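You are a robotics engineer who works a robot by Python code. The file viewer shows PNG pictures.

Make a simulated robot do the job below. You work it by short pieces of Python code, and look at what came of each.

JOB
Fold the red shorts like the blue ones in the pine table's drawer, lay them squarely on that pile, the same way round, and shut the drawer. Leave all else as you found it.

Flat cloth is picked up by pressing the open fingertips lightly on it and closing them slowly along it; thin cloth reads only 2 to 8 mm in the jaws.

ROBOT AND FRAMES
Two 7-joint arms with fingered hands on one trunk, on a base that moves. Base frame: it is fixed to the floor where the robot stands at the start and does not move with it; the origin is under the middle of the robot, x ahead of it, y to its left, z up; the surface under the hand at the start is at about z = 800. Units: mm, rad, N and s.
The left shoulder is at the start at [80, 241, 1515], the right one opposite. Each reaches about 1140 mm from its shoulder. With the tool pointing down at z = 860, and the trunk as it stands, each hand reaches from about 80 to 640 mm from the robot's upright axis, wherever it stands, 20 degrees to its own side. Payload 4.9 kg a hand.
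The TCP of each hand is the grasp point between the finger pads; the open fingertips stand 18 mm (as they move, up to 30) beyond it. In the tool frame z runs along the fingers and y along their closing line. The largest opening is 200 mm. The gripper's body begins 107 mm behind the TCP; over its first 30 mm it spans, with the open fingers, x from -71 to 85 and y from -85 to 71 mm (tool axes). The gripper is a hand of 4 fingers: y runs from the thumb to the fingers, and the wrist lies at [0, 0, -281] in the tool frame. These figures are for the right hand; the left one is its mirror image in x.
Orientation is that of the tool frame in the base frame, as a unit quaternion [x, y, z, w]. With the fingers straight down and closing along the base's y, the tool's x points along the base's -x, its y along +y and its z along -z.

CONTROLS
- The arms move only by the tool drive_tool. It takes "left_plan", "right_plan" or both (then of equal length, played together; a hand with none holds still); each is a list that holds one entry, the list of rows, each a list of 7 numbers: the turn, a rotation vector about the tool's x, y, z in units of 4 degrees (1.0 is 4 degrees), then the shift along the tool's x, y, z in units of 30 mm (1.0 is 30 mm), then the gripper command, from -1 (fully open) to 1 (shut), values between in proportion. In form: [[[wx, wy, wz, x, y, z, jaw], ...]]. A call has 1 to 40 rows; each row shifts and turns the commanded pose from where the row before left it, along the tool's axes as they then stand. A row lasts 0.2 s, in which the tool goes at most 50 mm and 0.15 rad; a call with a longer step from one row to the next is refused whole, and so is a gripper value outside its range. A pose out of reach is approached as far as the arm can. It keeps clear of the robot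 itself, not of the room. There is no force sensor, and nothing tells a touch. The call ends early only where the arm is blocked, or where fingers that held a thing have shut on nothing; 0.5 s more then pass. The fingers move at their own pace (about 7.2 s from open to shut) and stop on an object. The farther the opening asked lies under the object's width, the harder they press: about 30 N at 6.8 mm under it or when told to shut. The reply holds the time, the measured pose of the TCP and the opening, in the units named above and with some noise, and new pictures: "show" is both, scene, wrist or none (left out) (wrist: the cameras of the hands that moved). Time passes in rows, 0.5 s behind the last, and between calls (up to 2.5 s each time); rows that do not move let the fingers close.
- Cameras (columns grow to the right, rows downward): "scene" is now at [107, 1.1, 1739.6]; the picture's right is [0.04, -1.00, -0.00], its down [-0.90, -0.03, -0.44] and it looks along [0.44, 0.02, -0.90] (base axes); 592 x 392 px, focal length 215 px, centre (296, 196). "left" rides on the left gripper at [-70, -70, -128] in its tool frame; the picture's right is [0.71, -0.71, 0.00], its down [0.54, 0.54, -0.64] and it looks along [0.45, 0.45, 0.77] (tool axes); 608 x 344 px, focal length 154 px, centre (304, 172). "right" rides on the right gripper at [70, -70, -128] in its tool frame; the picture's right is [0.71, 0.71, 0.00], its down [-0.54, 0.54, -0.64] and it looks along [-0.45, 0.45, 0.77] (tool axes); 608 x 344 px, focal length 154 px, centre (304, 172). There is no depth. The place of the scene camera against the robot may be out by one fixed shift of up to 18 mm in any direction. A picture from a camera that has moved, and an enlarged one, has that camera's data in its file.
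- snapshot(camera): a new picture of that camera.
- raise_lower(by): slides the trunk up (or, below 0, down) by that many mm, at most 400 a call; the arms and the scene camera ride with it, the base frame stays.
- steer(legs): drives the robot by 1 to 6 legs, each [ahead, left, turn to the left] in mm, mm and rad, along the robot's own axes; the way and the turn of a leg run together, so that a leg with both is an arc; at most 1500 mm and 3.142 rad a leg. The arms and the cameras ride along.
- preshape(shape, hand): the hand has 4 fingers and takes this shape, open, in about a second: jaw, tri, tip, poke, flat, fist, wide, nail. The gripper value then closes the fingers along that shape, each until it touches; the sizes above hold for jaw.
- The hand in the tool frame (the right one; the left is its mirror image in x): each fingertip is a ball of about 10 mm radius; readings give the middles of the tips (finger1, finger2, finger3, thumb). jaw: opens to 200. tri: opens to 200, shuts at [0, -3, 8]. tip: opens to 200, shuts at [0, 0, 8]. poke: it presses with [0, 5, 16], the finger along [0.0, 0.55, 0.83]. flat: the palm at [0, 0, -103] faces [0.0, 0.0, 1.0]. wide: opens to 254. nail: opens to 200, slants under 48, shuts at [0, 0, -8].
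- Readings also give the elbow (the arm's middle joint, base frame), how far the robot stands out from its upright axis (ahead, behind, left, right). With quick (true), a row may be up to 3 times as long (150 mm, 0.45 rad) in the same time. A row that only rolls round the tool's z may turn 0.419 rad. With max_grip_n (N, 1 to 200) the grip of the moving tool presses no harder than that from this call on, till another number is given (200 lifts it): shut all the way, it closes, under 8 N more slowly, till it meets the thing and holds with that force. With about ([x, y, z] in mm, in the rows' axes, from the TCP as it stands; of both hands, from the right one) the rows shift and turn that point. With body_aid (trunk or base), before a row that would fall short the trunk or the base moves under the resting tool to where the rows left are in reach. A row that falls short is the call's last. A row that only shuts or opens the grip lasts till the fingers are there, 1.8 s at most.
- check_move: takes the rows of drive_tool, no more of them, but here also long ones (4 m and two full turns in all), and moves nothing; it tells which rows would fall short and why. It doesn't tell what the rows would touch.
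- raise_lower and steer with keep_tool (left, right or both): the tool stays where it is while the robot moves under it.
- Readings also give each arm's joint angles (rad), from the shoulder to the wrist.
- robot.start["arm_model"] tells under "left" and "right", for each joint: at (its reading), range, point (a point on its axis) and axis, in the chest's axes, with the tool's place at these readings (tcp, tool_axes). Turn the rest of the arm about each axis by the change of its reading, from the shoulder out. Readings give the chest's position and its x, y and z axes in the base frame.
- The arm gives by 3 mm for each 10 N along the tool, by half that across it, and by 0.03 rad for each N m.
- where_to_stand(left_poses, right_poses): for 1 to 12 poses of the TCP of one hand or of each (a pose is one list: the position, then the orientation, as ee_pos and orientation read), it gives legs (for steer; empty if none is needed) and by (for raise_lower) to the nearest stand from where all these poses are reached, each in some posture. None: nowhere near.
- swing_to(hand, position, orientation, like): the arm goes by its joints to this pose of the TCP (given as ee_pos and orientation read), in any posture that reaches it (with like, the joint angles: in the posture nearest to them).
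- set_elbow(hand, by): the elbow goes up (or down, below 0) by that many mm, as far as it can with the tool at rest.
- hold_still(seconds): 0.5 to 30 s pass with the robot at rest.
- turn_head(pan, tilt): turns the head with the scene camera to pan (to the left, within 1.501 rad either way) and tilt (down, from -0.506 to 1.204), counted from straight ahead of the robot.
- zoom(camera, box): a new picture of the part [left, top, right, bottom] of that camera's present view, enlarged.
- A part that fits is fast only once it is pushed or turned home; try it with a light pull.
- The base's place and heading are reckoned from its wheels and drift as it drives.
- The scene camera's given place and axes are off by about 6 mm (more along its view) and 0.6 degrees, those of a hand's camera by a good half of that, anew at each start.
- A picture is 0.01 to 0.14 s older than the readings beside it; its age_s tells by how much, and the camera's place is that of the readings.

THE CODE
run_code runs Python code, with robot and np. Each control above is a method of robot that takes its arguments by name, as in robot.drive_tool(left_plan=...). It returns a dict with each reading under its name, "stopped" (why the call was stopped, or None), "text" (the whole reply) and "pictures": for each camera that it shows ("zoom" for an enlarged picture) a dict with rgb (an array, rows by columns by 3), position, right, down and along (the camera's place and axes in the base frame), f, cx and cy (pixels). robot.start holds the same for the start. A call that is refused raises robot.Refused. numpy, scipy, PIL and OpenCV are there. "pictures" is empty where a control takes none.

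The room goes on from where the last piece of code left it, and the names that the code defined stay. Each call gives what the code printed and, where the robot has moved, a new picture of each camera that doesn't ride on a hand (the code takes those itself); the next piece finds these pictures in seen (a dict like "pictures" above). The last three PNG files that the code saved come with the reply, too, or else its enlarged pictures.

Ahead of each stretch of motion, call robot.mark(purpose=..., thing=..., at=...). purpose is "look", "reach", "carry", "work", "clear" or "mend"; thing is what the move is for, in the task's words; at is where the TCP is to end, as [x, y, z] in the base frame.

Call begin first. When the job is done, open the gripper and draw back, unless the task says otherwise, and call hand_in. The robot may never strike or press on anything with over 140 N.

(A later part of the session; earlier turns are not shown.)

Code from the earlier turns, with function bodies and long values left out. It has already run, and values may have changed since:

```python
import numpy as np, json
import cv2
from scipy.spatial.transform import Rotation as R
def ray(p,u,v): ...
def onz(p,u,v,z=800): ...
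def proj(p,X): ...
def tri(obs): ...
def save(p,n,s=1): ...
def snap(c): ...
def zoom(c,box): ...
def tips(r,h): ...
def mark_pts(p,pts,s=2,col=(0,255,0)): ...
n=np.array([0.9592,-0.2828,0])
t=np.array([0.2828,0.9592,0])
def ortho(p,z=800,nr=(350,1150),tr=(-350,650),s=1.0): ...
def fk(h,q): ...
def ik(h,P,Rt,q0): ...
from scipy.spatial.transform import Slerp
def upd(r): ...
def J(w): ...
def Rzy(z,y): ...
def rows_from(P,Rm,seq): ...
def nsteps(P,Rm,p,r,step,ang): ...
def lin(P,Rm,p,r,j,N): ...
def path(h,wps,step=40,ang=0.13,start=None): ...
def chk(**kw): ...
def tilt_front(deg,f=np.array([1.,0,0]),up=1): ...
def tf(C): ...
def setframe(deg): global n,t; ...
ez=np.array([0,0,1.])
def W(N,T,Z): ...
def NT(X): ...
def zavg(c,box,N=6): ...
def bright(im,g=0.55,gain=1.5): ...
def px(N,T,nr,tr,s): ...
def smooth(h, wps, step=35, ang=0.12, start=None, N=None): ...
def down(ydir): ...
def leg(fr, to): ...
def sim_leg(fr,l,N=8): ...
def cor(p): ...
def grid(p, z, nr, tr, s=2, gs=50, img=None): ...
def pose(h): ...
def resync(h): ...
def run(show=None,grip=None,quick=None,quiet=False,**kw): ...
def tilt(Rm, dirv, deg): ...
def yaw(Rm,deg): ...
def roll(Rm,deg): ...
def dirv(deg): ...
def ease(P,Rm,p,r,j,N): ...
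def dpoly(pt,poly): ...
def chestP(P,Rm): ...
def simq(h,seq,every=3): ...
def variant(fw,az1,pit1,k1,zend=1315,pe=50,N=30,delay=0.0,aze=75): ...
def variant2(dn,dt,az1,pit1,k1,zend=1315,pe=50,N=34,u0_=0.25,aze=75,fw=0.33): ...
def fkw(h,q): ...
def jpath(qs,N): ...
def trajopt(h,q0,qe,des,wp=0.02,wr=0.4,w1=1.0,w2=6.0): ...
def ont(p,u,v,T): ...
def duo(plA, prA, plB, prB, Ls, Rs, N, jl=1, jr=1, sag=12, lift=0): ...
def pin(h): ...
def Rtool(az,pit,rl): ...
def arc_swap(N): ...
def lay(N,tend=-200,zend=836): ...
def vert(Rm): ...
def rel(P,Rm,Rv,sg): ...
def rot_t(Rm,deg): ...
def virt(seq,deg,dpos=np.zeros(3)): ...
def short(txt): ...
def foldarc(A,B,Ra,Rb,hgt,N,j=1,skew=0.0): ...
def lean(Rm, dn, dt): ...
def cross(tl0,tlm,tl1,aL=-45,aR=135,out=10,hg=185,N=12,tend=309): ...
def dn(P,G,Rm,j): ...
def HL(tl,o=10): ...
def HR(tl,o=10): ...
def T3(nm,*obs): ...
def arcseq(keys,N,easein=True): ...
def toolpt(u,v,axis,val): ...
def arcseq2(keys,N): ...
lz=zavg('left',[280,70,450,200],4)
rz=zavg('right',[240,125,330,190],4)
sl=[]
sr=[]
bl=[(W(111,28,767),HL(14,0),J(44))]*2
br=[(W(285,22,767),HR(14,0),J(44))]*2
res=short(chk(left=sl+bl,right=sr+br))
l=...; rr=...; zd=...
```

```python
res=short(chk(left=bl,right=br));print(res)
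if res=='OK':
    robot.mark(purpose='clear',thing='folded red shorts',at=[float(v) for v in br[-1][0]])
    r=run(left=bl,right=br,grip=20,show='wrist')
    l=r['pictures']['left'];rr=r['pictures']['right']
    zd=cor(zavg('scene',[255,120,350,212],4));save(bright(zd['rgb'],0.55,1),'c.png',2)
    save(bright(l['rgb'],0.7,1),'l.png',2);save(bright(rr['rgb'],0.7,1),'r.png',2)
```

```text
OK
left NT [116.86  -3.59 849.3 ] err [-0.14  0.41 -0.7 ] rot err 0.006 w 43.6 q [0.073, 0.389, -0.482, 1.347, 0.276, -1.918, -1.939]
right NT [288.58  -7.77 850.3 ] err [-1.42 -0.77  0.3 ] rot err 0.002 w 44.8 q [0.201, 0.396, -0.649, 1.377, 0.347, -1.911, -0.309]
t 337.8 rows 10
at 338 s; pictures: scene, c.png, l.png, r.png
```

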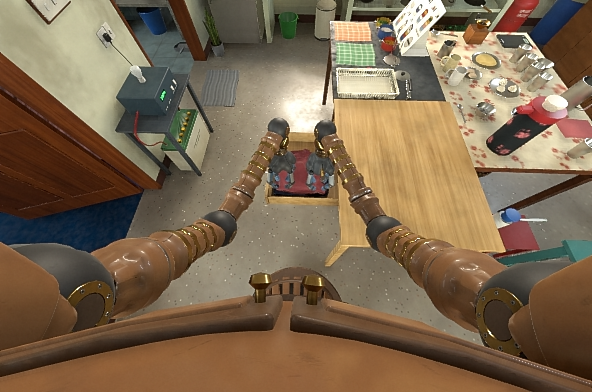

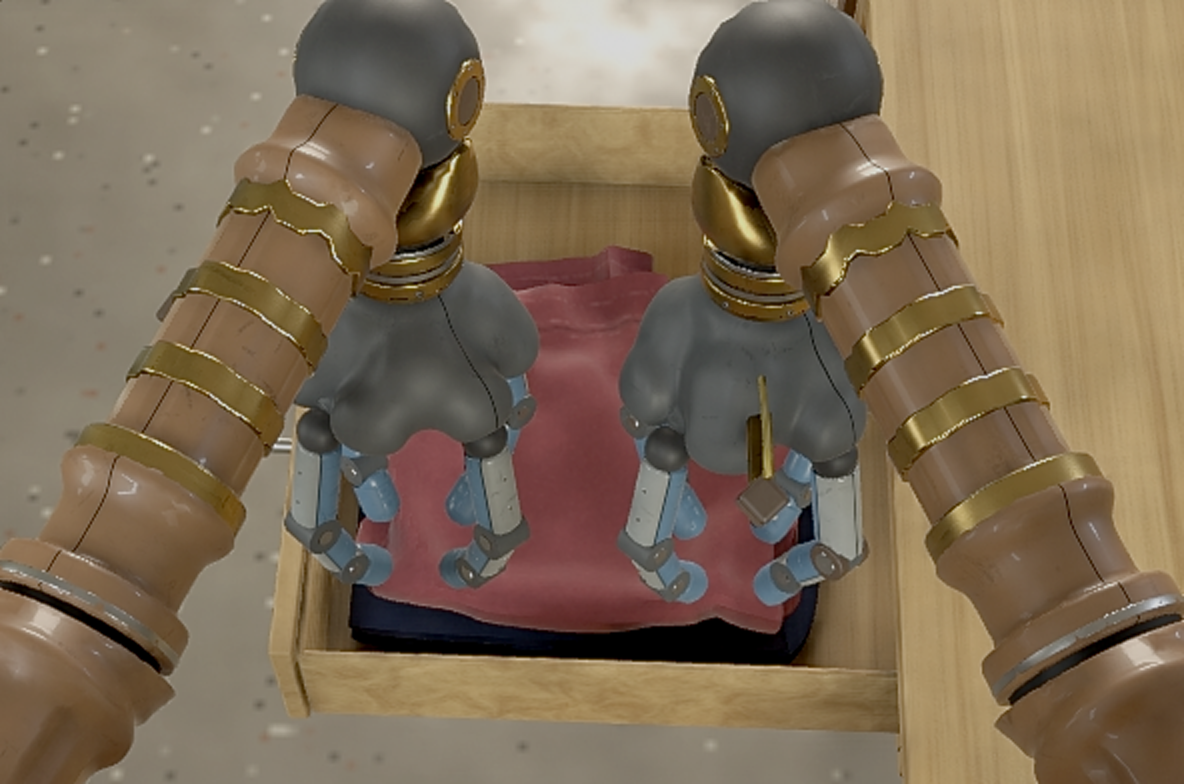

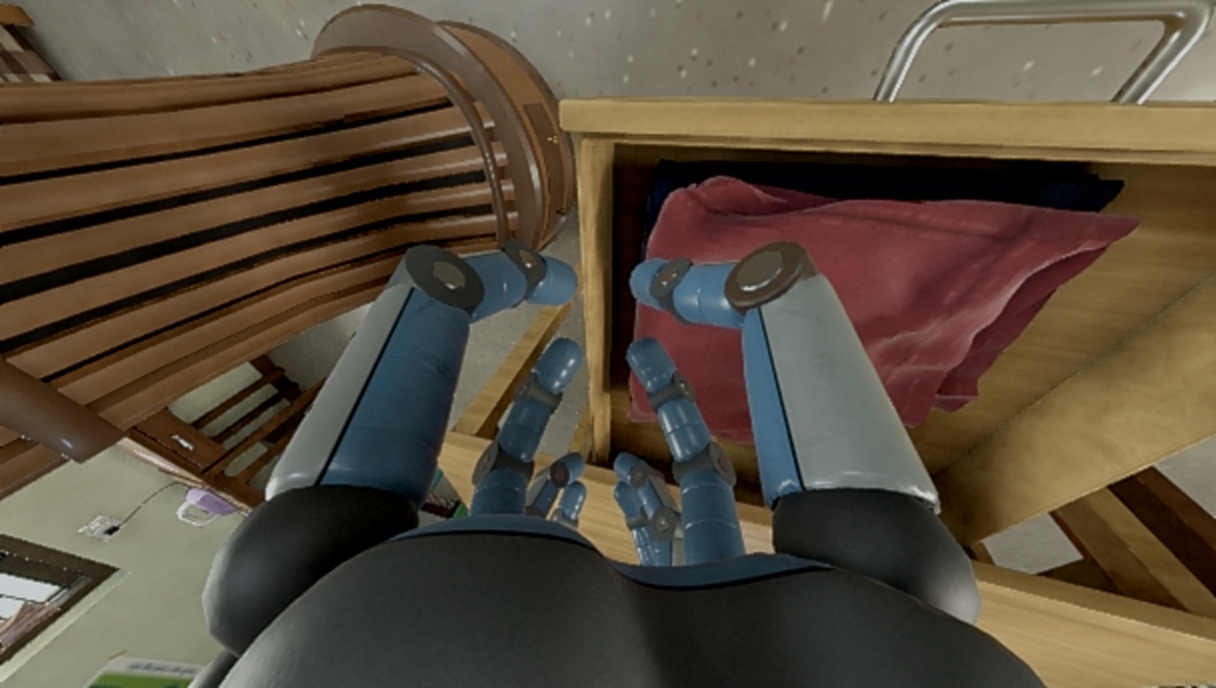

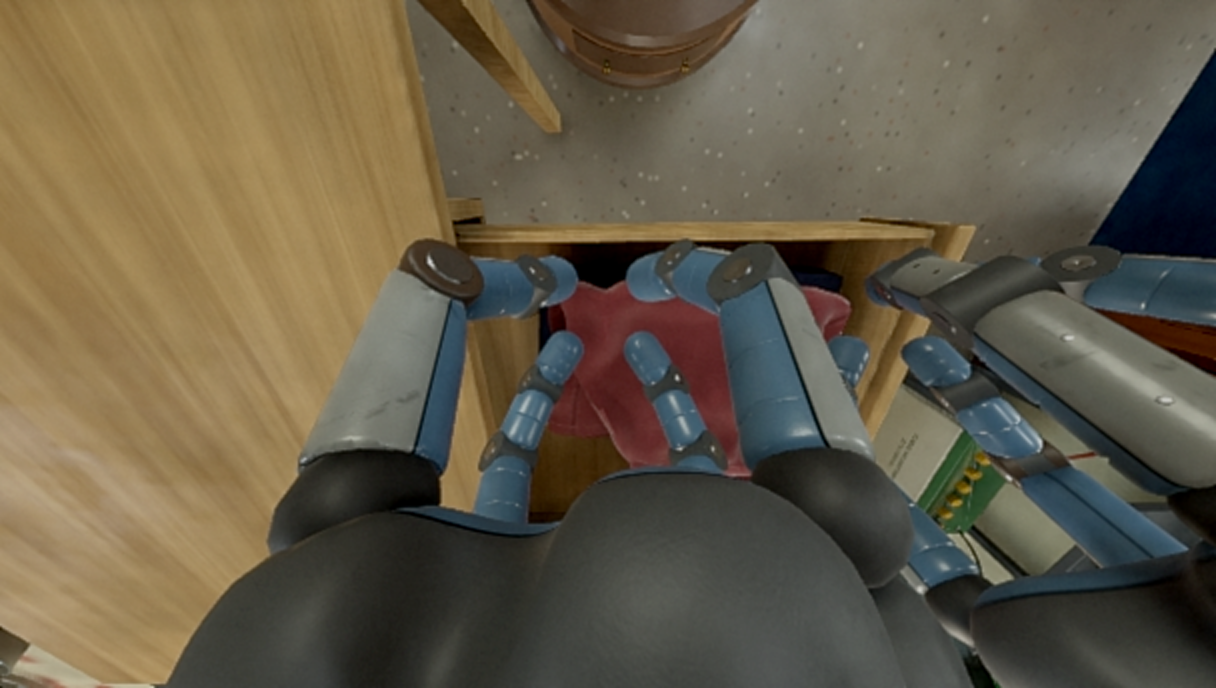

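```python
def aim(Rm,d):
    d=np.array(d,float);d/=np.linalg.norm(d);ax=np.cross(Rm[:,2],d);s_=np.linalg.norm(ax)
    return R.from_rotvec(ax/s_*np.arctan2(s_,Rm[:,2]@d)).as_matrix()@Rm
pt,yw=np.radians(30),np.radians(25)
dP=n*np.cos(pt)*np.cos(yw)+t*np.cos(pt)*np.sin(yw)-ez*np.sin(pt)
best=None
for a_ in (-45,-90,0,-135,45):
    RP=aim(down(dirv(a_)),dP)
    Rh=Slerp([0,1],R.from_matrix(np.array([pose('left')[1],RP])))
    sl=smooth('left',[(W(30,10,862),Rh(0.3).as_matrix(),1),(W(-45,35,810),Rh(0.7).as_matrix(),1),(W(-25,58,728),RP,1)],step=35,ang=0.11)
    push=lin(W(-25,58,728),RP,W(380,58,728),RP,1,10)
    res=short(chk(left=sl+push));print(a_,len(sl),res)
    if res=='OK' and best is None: best=(RP,sl)
RP,sl=best
simq('left',sl+lin(W(-25,58,728),RP,W(380,58,728),RP,1,10),4)
sr=smooth('right',[(W(340,-50,905),HR(0,0),J(44)),(W(480,-200,950),HR(14,0),J(44))],N=len(sl))
print(short(chk(left=sl,right=sr)))
```

```text
-45 11 left h11: joint 7 at its end (1 is at the shoulder)
-90 14 left h11: joint 7 at its end (1 is at the shoulder)
0 12 OK
-135 18 OK
45 17 OK
0 [ 0.14  0.35 -0.43  1.41  0.31 -1.91 -1.97] 0.0
4 [ 0.33  0.26 -0.24  1.45  0.53 -1.79 -2.07] 0.0
8 [ 0.42  0.26 -0.08  1.19  0.81 -1.56 -2.21] 0.0
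12 [ 0.32  0.28  0.01  0.81  1.13 -1.26 -2.39] 0.0
16 [ 0.07  0.2  -0.09  0.93  1.23 -0.99 -2.23] 0.0
20 [-0.21  0.28 -0.18  0.82  1.36 -0.69 -2.14] 0.0
21 [-0.29  0.32 -0.18  0.76  1.42 -0.61 -2.15] 0.0
OK
at 338 s; pictures: scene
```

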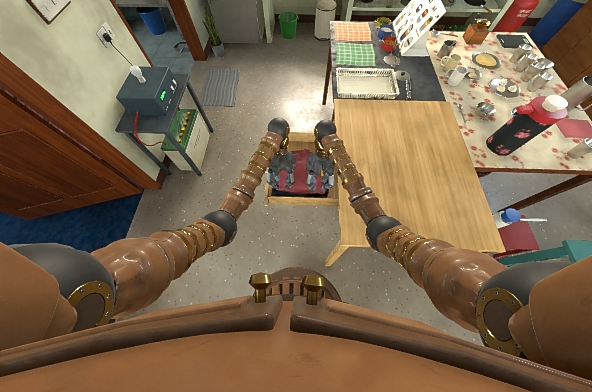

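```python
robot.mark(purpose='reach',thing="pine table's drawer",at=[float(v) for v in sl[-1][0]])
r=run(left=sl,right=sr,grip=30)
zd2=cor(zavg('scene',[255,120,350,212],10))
save(bright(zd2['rgb'],0.6,1),'c.png',2)
g=grid(zd2,730,(-30,450),(-120,450),s=1.6,img=bright(zd2['rgb'],0.6,1))
blue=[(62,-3),(61,261),(251,260),(254,220),(272,190),(352,190),(345,60),(335,-6)]
pts=np.array([[(a+30)*1.6,(450-b)*1.6] for a,b in blue],np.int32)
cv2.polylines(g,[pts],True,(0,255,0),1)
save(g,'g.png')
```

```text
left NT [-24.97  60.13 727.4 ] err [ 0.03  2.13 -0.6 ] rot err 0.004 w 0.0 q [0.391, 0.339, 0.014, 0.721, 1.114, -1.302, -2.454]
right NT [ 478.74 -200.49  951.3 ] err [-1.26 -0.49  1.3 ] rot err 0.006 w 44.8 q [0.251, -0.396, -0.086, 2.407, 0.003, -1.77, -0.951]
t 342.2 rows 12
at 342 s; pictures: scene, c.png, g.png
```

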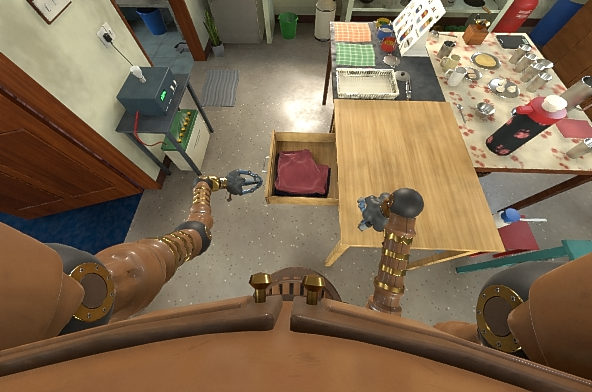

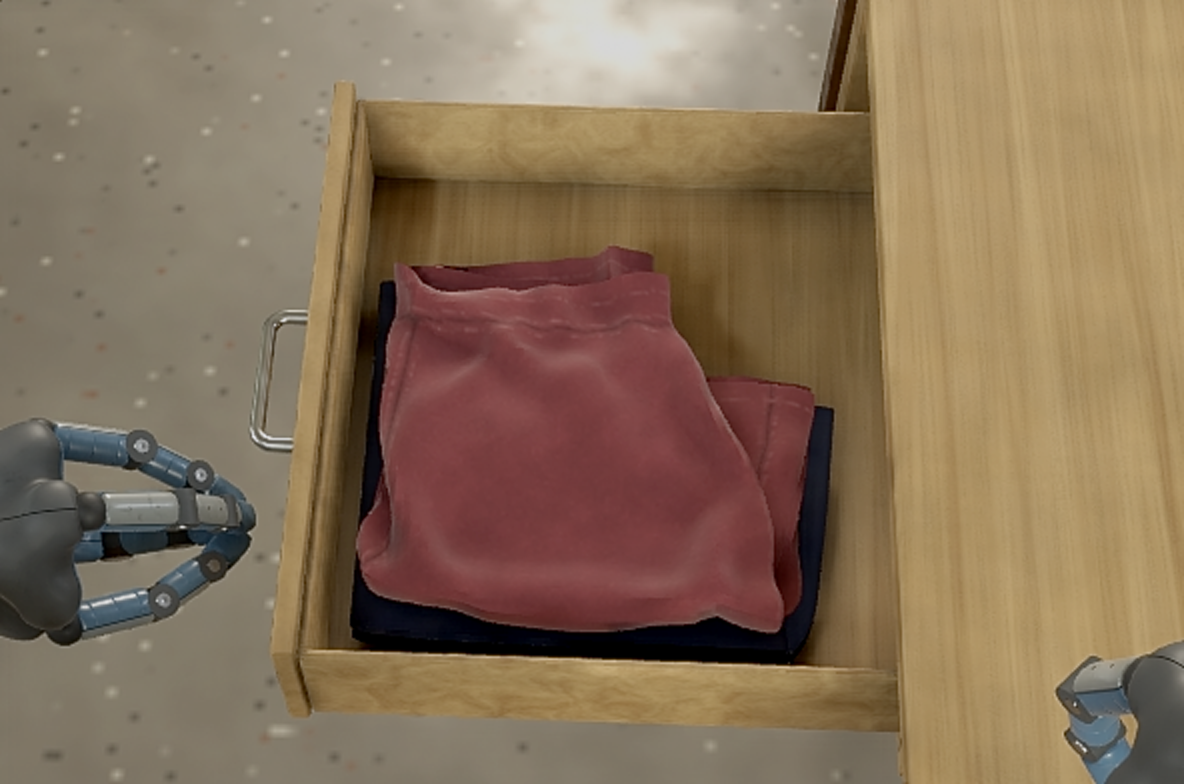

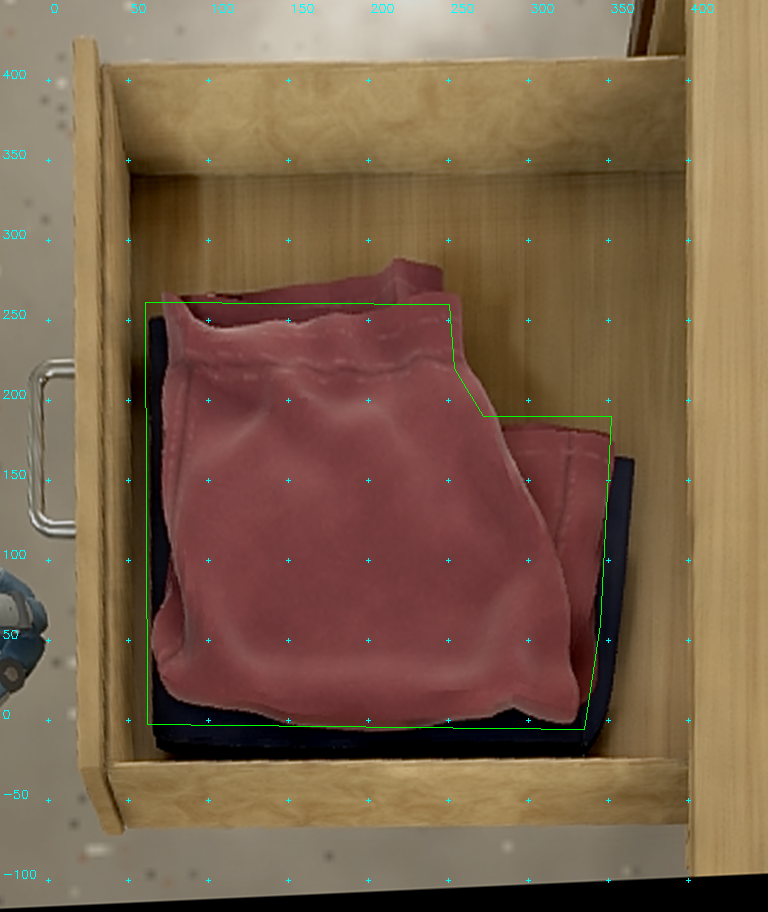

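```python
for zz in (735,745,755,765):
    print(zz,'left cam rim',[tuple(NT(onz(l,u/2,v/2,zz))[:2].round()) .__repr__().replace('np.float64','') for u,v in [(1085,240),(1040,265),(1000,300),(965,355)]],
          'scene rim',[tuple(NT(onz(zd2,u/2,v/2,zz))[:2].round()).__repr__().replace('np.float64','') for u,v in [(415,280),(440,291),(480,292),(545,286)]])
T3('nose notch',(rr,603,288),(zd2,715,616))
T3('nose left corner',(l,720,177),(zd2,358,545),(rr,850,310))
T3('hem outer',(l,750,441),(zd2,814,392))
print('table underside',[NT(onz(rr,u/2,v/2,zz)) for u,v in [(455,235)] for zz in (772,778)])
```

```text
735 left cam rim ['((86.0), (254.0))', '((103.0), (245.0))', '((129.0), (242.0))', '((177.0), (252.0))'] scene rim ['((87.0), (250.0))', '((104.0), (242.0))', '((131.0), (242.0))', '((174.0), (249.0))']
745 left cam rim ['((83.0), (244.0))', '((99.0), (236.0))', '((124.0), (233.0))', '((170.0), (243.0))'] scene rim ['((88.0), (242.0))', '((105.0), (234.0))', '((132.0), (235.0))', '((175.0), (241.0))']
755 left cam rim ['((80.0), (235.0))', '((96.0), (227.0))', '((119.0), (224.0))', '((163.0), (234.0))'] scene rim ['((89.0), (235.0))', '((106.0), (227.0))', '((132.0), (227.0))', '((175.0), (234.0))']
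765 left cam rim ['((77.0), (225.0))', '((92.0), (218.0))', '((115.0), (215.0))', '((157.0), (224.0))'] scene rim ['((90.0), (227.0))', '((107.0), (219.0))', '((133.0), (220.0))', '((175.0), (226.0))']
nose notch [290.12  -1.51 746.99] [[1.2, 0.4], [1.6, 0.5]]
nose left corner [ 65.15  37.16 733.13] [[-5.1, -0.1], [-1.4, 6.0], [-1.5, 7.4]]
hem outer [350.06 155.47 735.58] [[4.9, 4.2], [-2.1, 10.4]]
table underside [array([394.93, -47.18, 772.  ]), array([392.09, -47.86, 778.  ])]
at 342 s; pictures: none, as the robot has not moved
```

```python
ns=[-12,-2,6,16,30,48,70,95,122,150,178,206,234,261,286,308,326,339,347,350]
s=[(W(a_,58,728),RP,1) for a_ in ns]
res=short(chk(left=s));print(res)
if res=='OK':
    robot.mark(purpose='work',thing="pine table's drawer",at=[float(v) for v in W(372,58,728)])
    r=run(left=s,grip=30,show='wrist')
    print(r['left_fingertips'])
    save(bright(r['pictures']['left']['rgb'],0.7,1),'l.png',2)
    zd3=cor(zavg('scene',[300,115,370,215],6));save(bright(zd3['rgb'],0.7,1),'c.png',2)
```

```text
OK
left NT [345.29  60.18 728.1 ] err [-4.71  2.18  0.1 ] rot err 0.007 w 7.6 q [-0.236, 0.284, -0.157, 0.806, 1.379, -0.675, -2.157]
t 346.7 rows 20
[[-10.7, -1.9, 6.9], [1.3, 8.5, 4.1], [12.9, -2.3, 8.9], [-0.5, -12.6, 8.4]]
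at 351 s; pictures: scene, l.png, c.png
```

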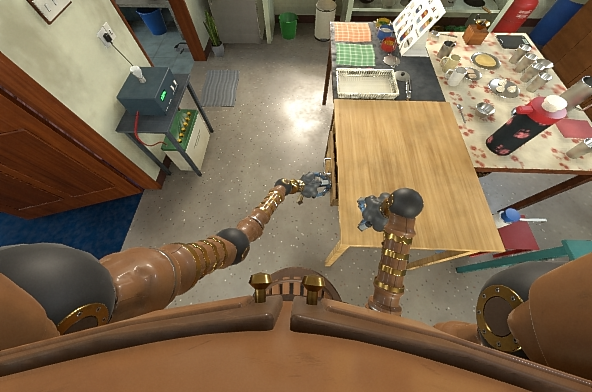

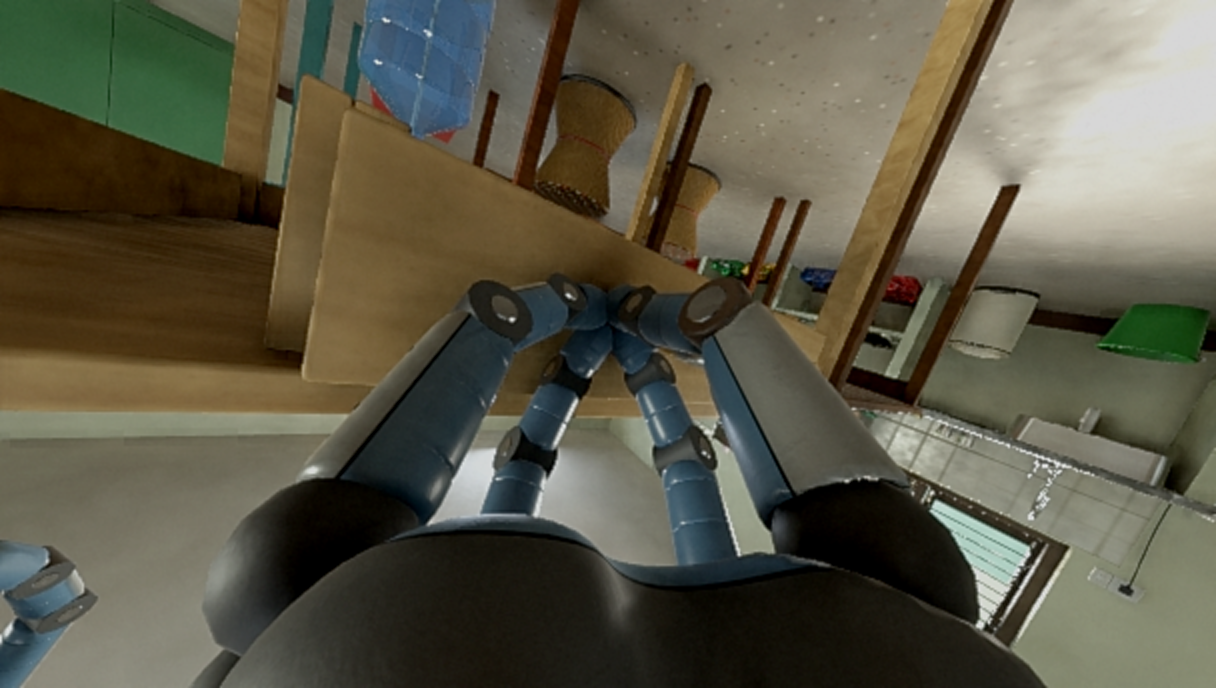

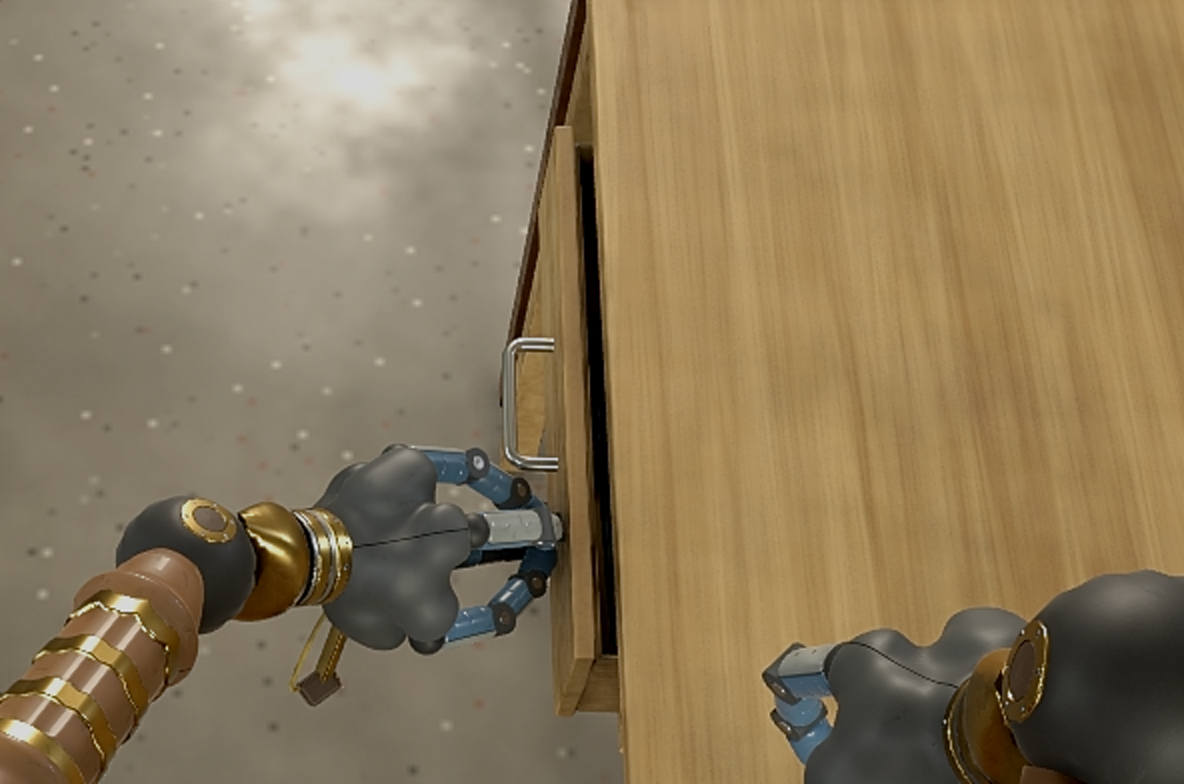

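```python
l=r['pictures']['left']
print('front top outer',NT(onz(zd3,573/2,657/2,779)),NT(onz(zd3,555/2,127/2,779)),'inner',NT(onz(zd3,594/2,657/2,779)))
T3('front near bottom corner',(l,347,110),(zd3,556,714))
T3('front near top corner',(l,303,378),(zd3,573,657))
def ont(p,u,v,T):
    o,d=ray(p,u/2,v/2);return NT(o+d*(T-o@t)/(d@t))
for T in (-50,-58,-66): print(T,'housing',ont(l,305,75,T),ont(l,268,345,T),'front',ont(l,347,110,T),ont(l,303,378,T))
print('table edge',NT(onz(zd3,617/2,657/2,800)),'bar',NT(onz(zd3,510/2,400/2,735)))
lz=zavg('left',[120,25,230,205],5);save(bright(lz['rgb'],0.5,1),'a.png',2)
```

```text
front top outer [362.47 -49.83 779.  ] [361.53 383.95 779.  ] inner [375.64 -49.22 779.  ]
front near bottom corner [365.02 -50.66 680.8 ] [[6.7, 6.3], [-0.7, 2.9]]
front near top corner [363.34 -51.24 773.87] [[5.5, 2.3], [0.1, 2.8]]
-50 housing [284.54 -50.   694.62] [284.94 -50.   734.1 ] front [326.43 -50.   687.34] [324.92 -50.   756.13]
-58 housing [328.43 -58.   683.87] [329.1  -58.   749.27] front [397.82 -58.   671.81] [395.33 -58.   785.76]
-66 housing [372.32 -66.   673.12] [373.26 -66.   764.43] front [469.22 -66.   656.28] [465.73 -66.   815.38]
table edge [385.95 -58.63 800.  ] bar [330.94 170.87 735.  ]
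at 354 s; pictures: a.png
```

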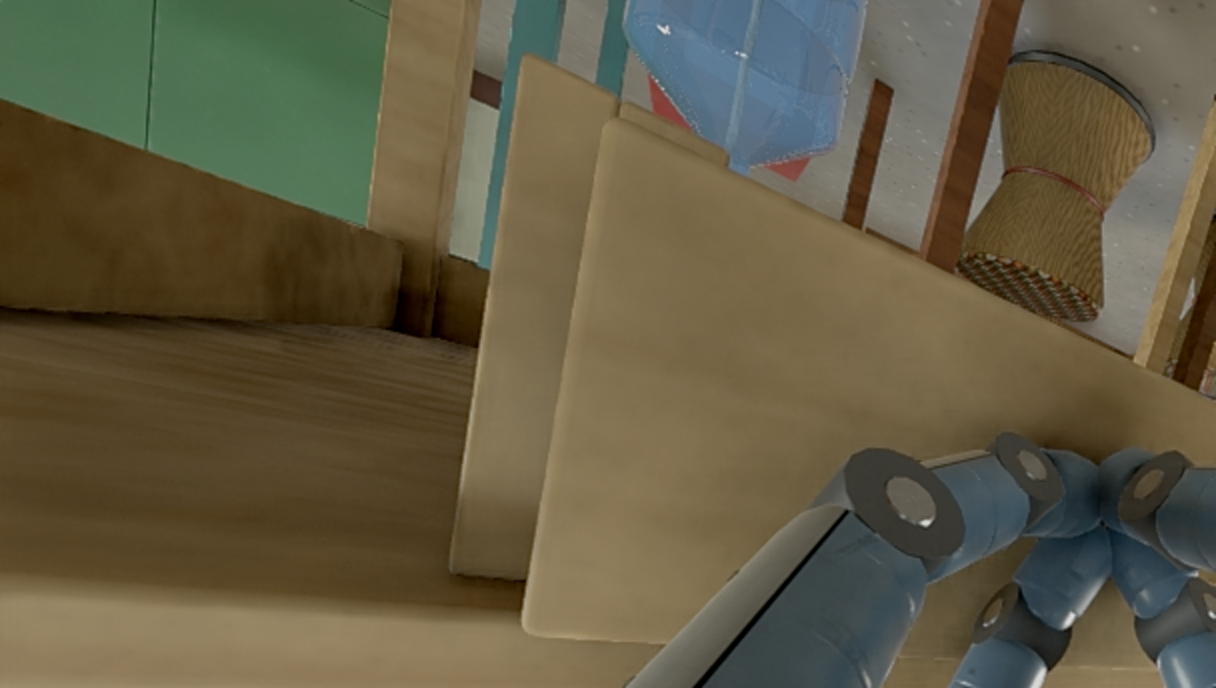

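```python
s=[(W(a_,58,728),RP,1) for a_ in (356,364,372,378,383,386)]
res=short(chk(left=s));print(res)
if res=='OK':
    robot.mark(purpose='work',thing="pine table's drawer",at=[float(v) for v in W(376,58,728)])
    r=run(left=s,grip=30,show='wrist')
    print(r['left_fingertips'])
    lz=zavg('left',[100,15,260,225],3);save(bright(lz['rgb'],0.5,1),'a.png',2)
    zd4=cor(zavg('scene',[300,115,370,215],5));save(bright(zd4['rgb'],0.7,1),'c.png',2)
```

```text
OK
left NT [375.62  58.79 727.2 ] err [-10.38   0.79  -0.8 ] rot err 0.005 w 6.1 q [-0.298, 0.318, -0.162, 0.756, 1.417, -0.62, -2.159]
t 355.3 rows 6
[[-9.0, -0.6, 6.9], [4.2, 8.3, 3.9], [13.9, -3.9, 9.5], [-0.5, -12.6, 8.4]]
at 360 s; pictures: scene, a.png, c.png
```

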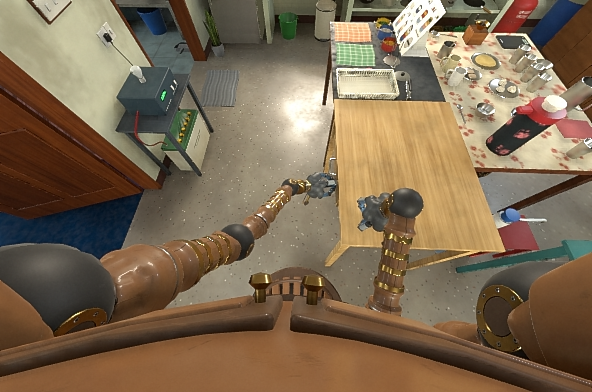

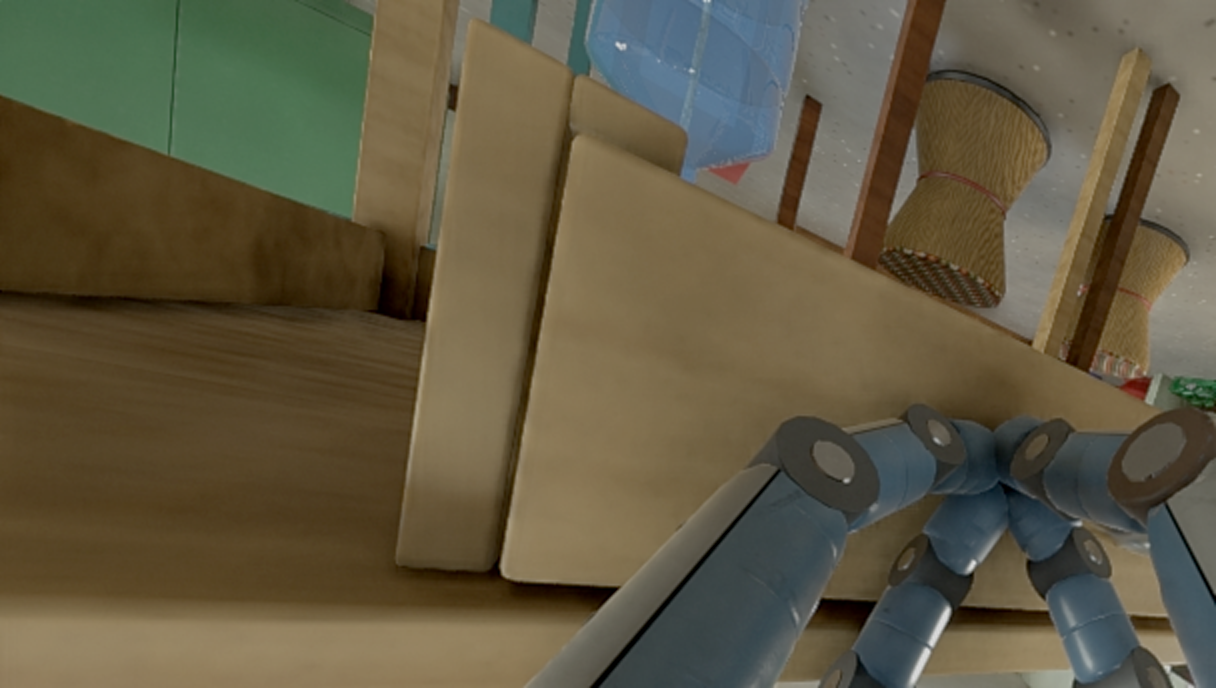

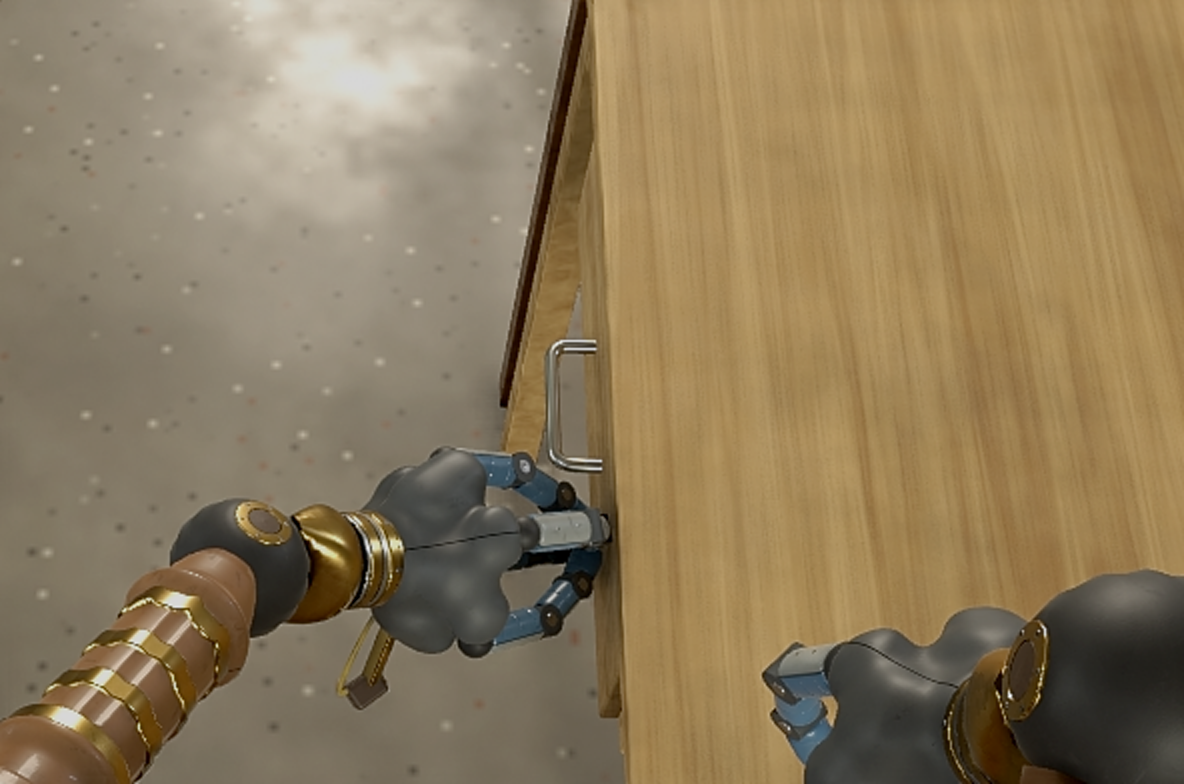

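```python
Rh=Slerp([0,1],R.from_matrix(np.array([RP,aim(RP,n*0.45+t*0.35-ez*0.8)])))
sl=smooth('left',[(W(345,48,735),RP,1,18),(W(270,-20,790),Rh(0.4).as_matrix(),J(70),30),(W(170,-130,880),Rh(1).as_matrix(),J(70),25)],N=14)
res=short(chk(left=sl));print(res)
if res=='OK':
    robot.mark(purpose='clear',thing="pine table's drawer",at=[float(v) for v in sl[-1][0]])
    r=run(left=sl,show='wrist')
    save(bright(r['pictures']['left']['rgb'],0.7,1),'l.png',2)
    zd5=cor(zavg('scene',[300,115,370,215],5));save(bright(zd5['rgb'],0.7,1),'c.png',2)
    save(snap('scene'),'s.png',2)
    print('bar before',NT(onz(zd4,553/2,400/2,735)))
```

```text
OK
left NT [ 170.04 -129.34  878.4 ] err [ 0.04  0.66 -1.6 ] rot err 0.004 w 69.1 q [-0.119, -0.33, -0.105, 2.068, 0.375, -1.267, -1.325]
t 364.5 rows 14
bar before [360.77 172.42 735.  ]
at 364 s; pictures: scene, l.png, c.png, s.png
```

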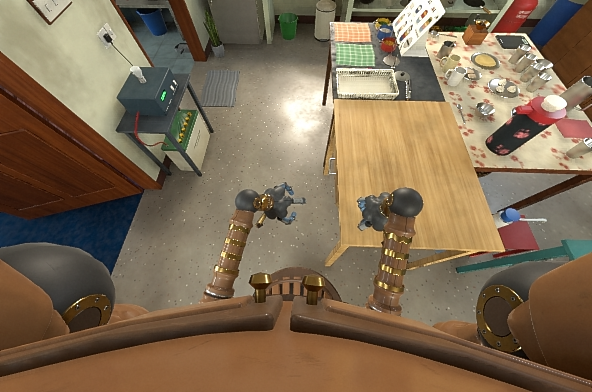

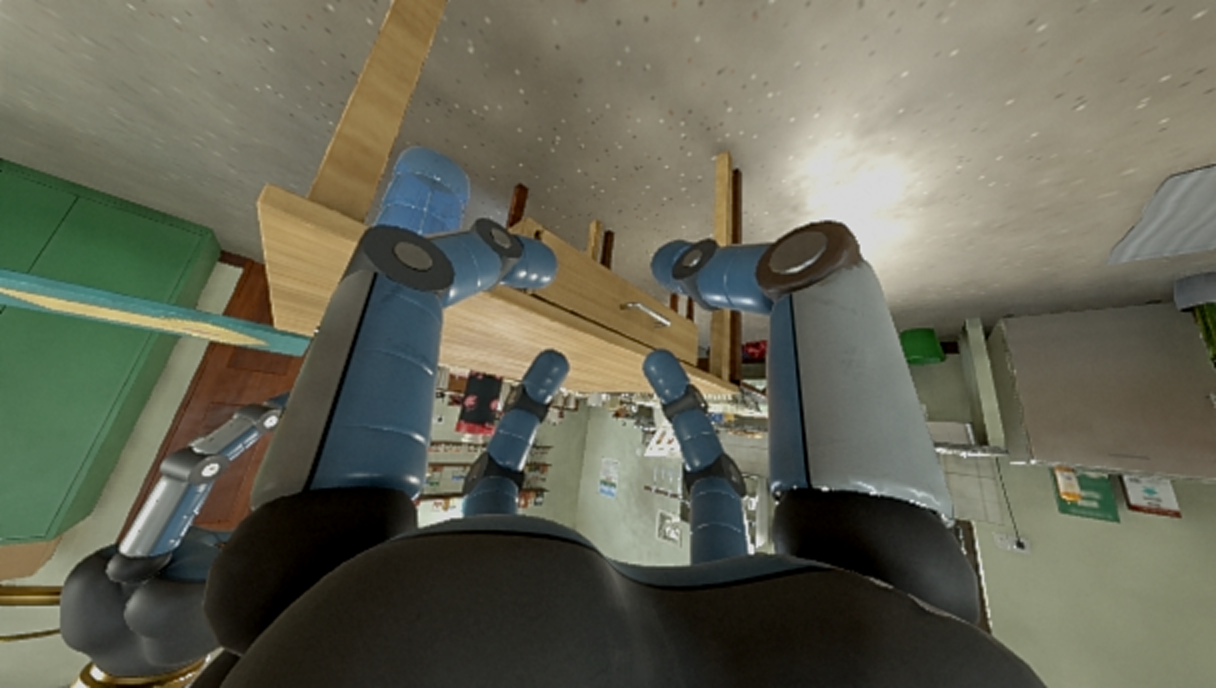

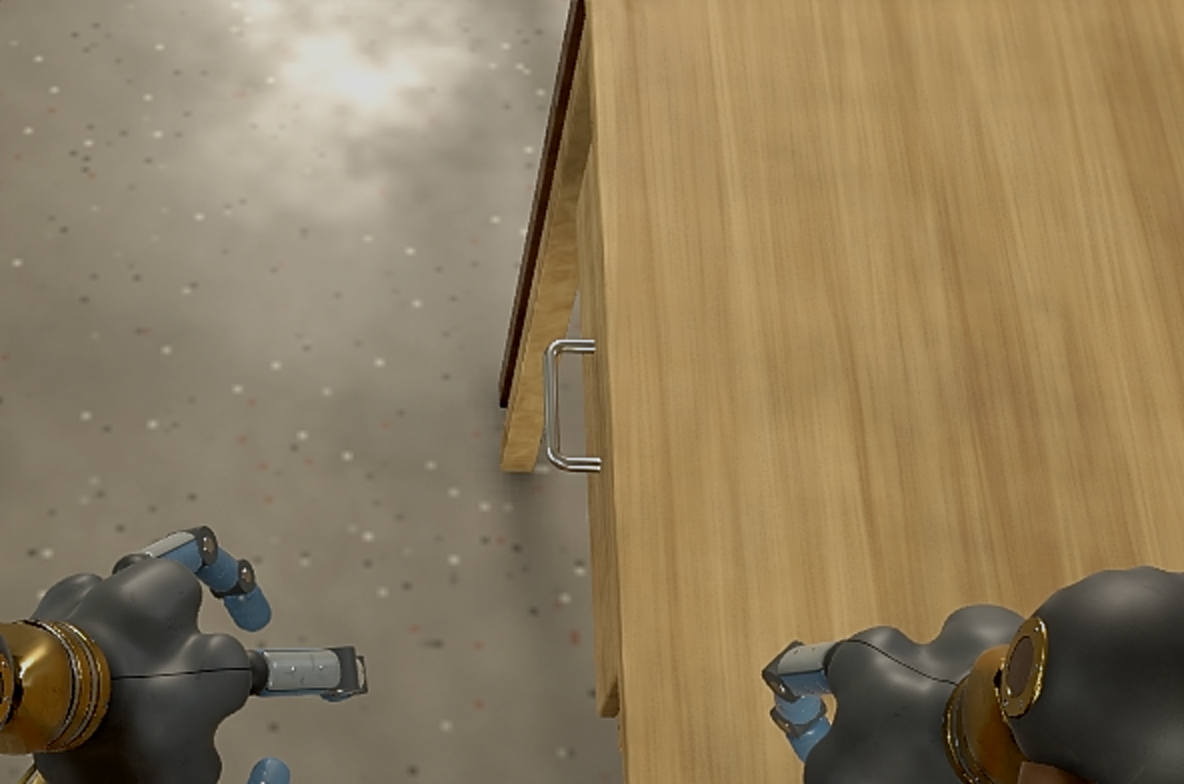

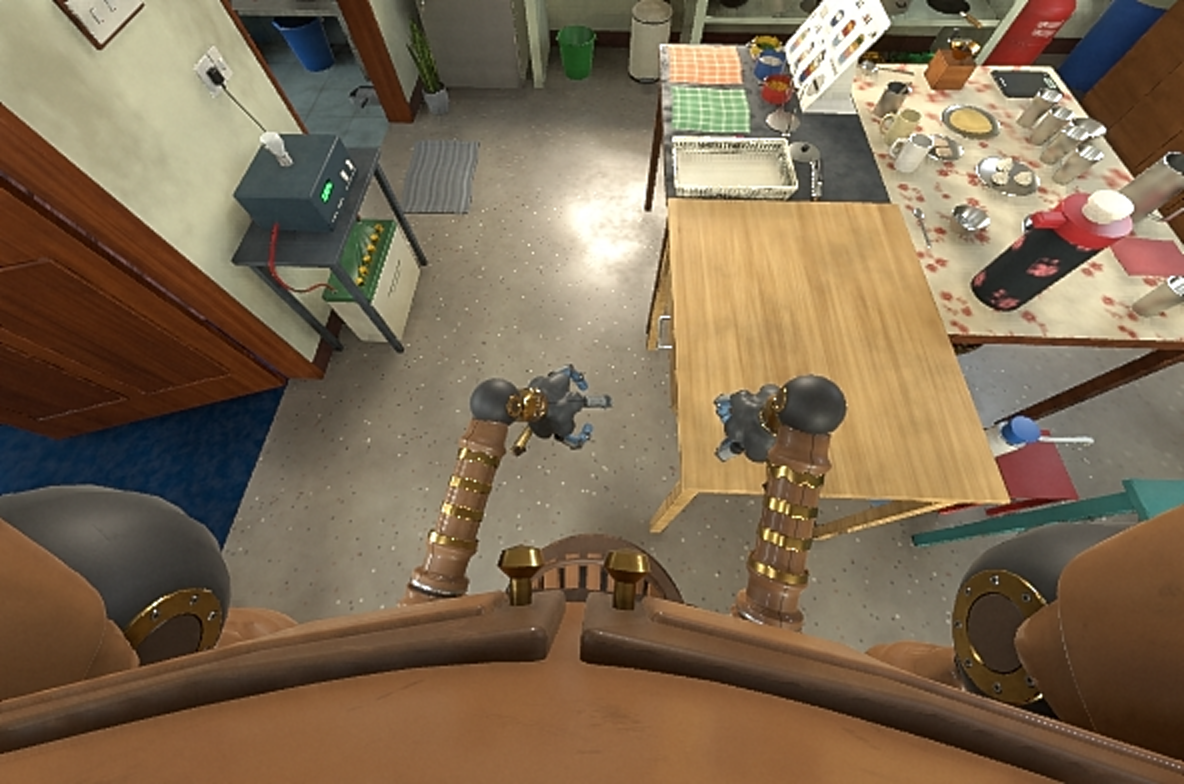

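Request:
hand_in()

```text
Handed in.
```

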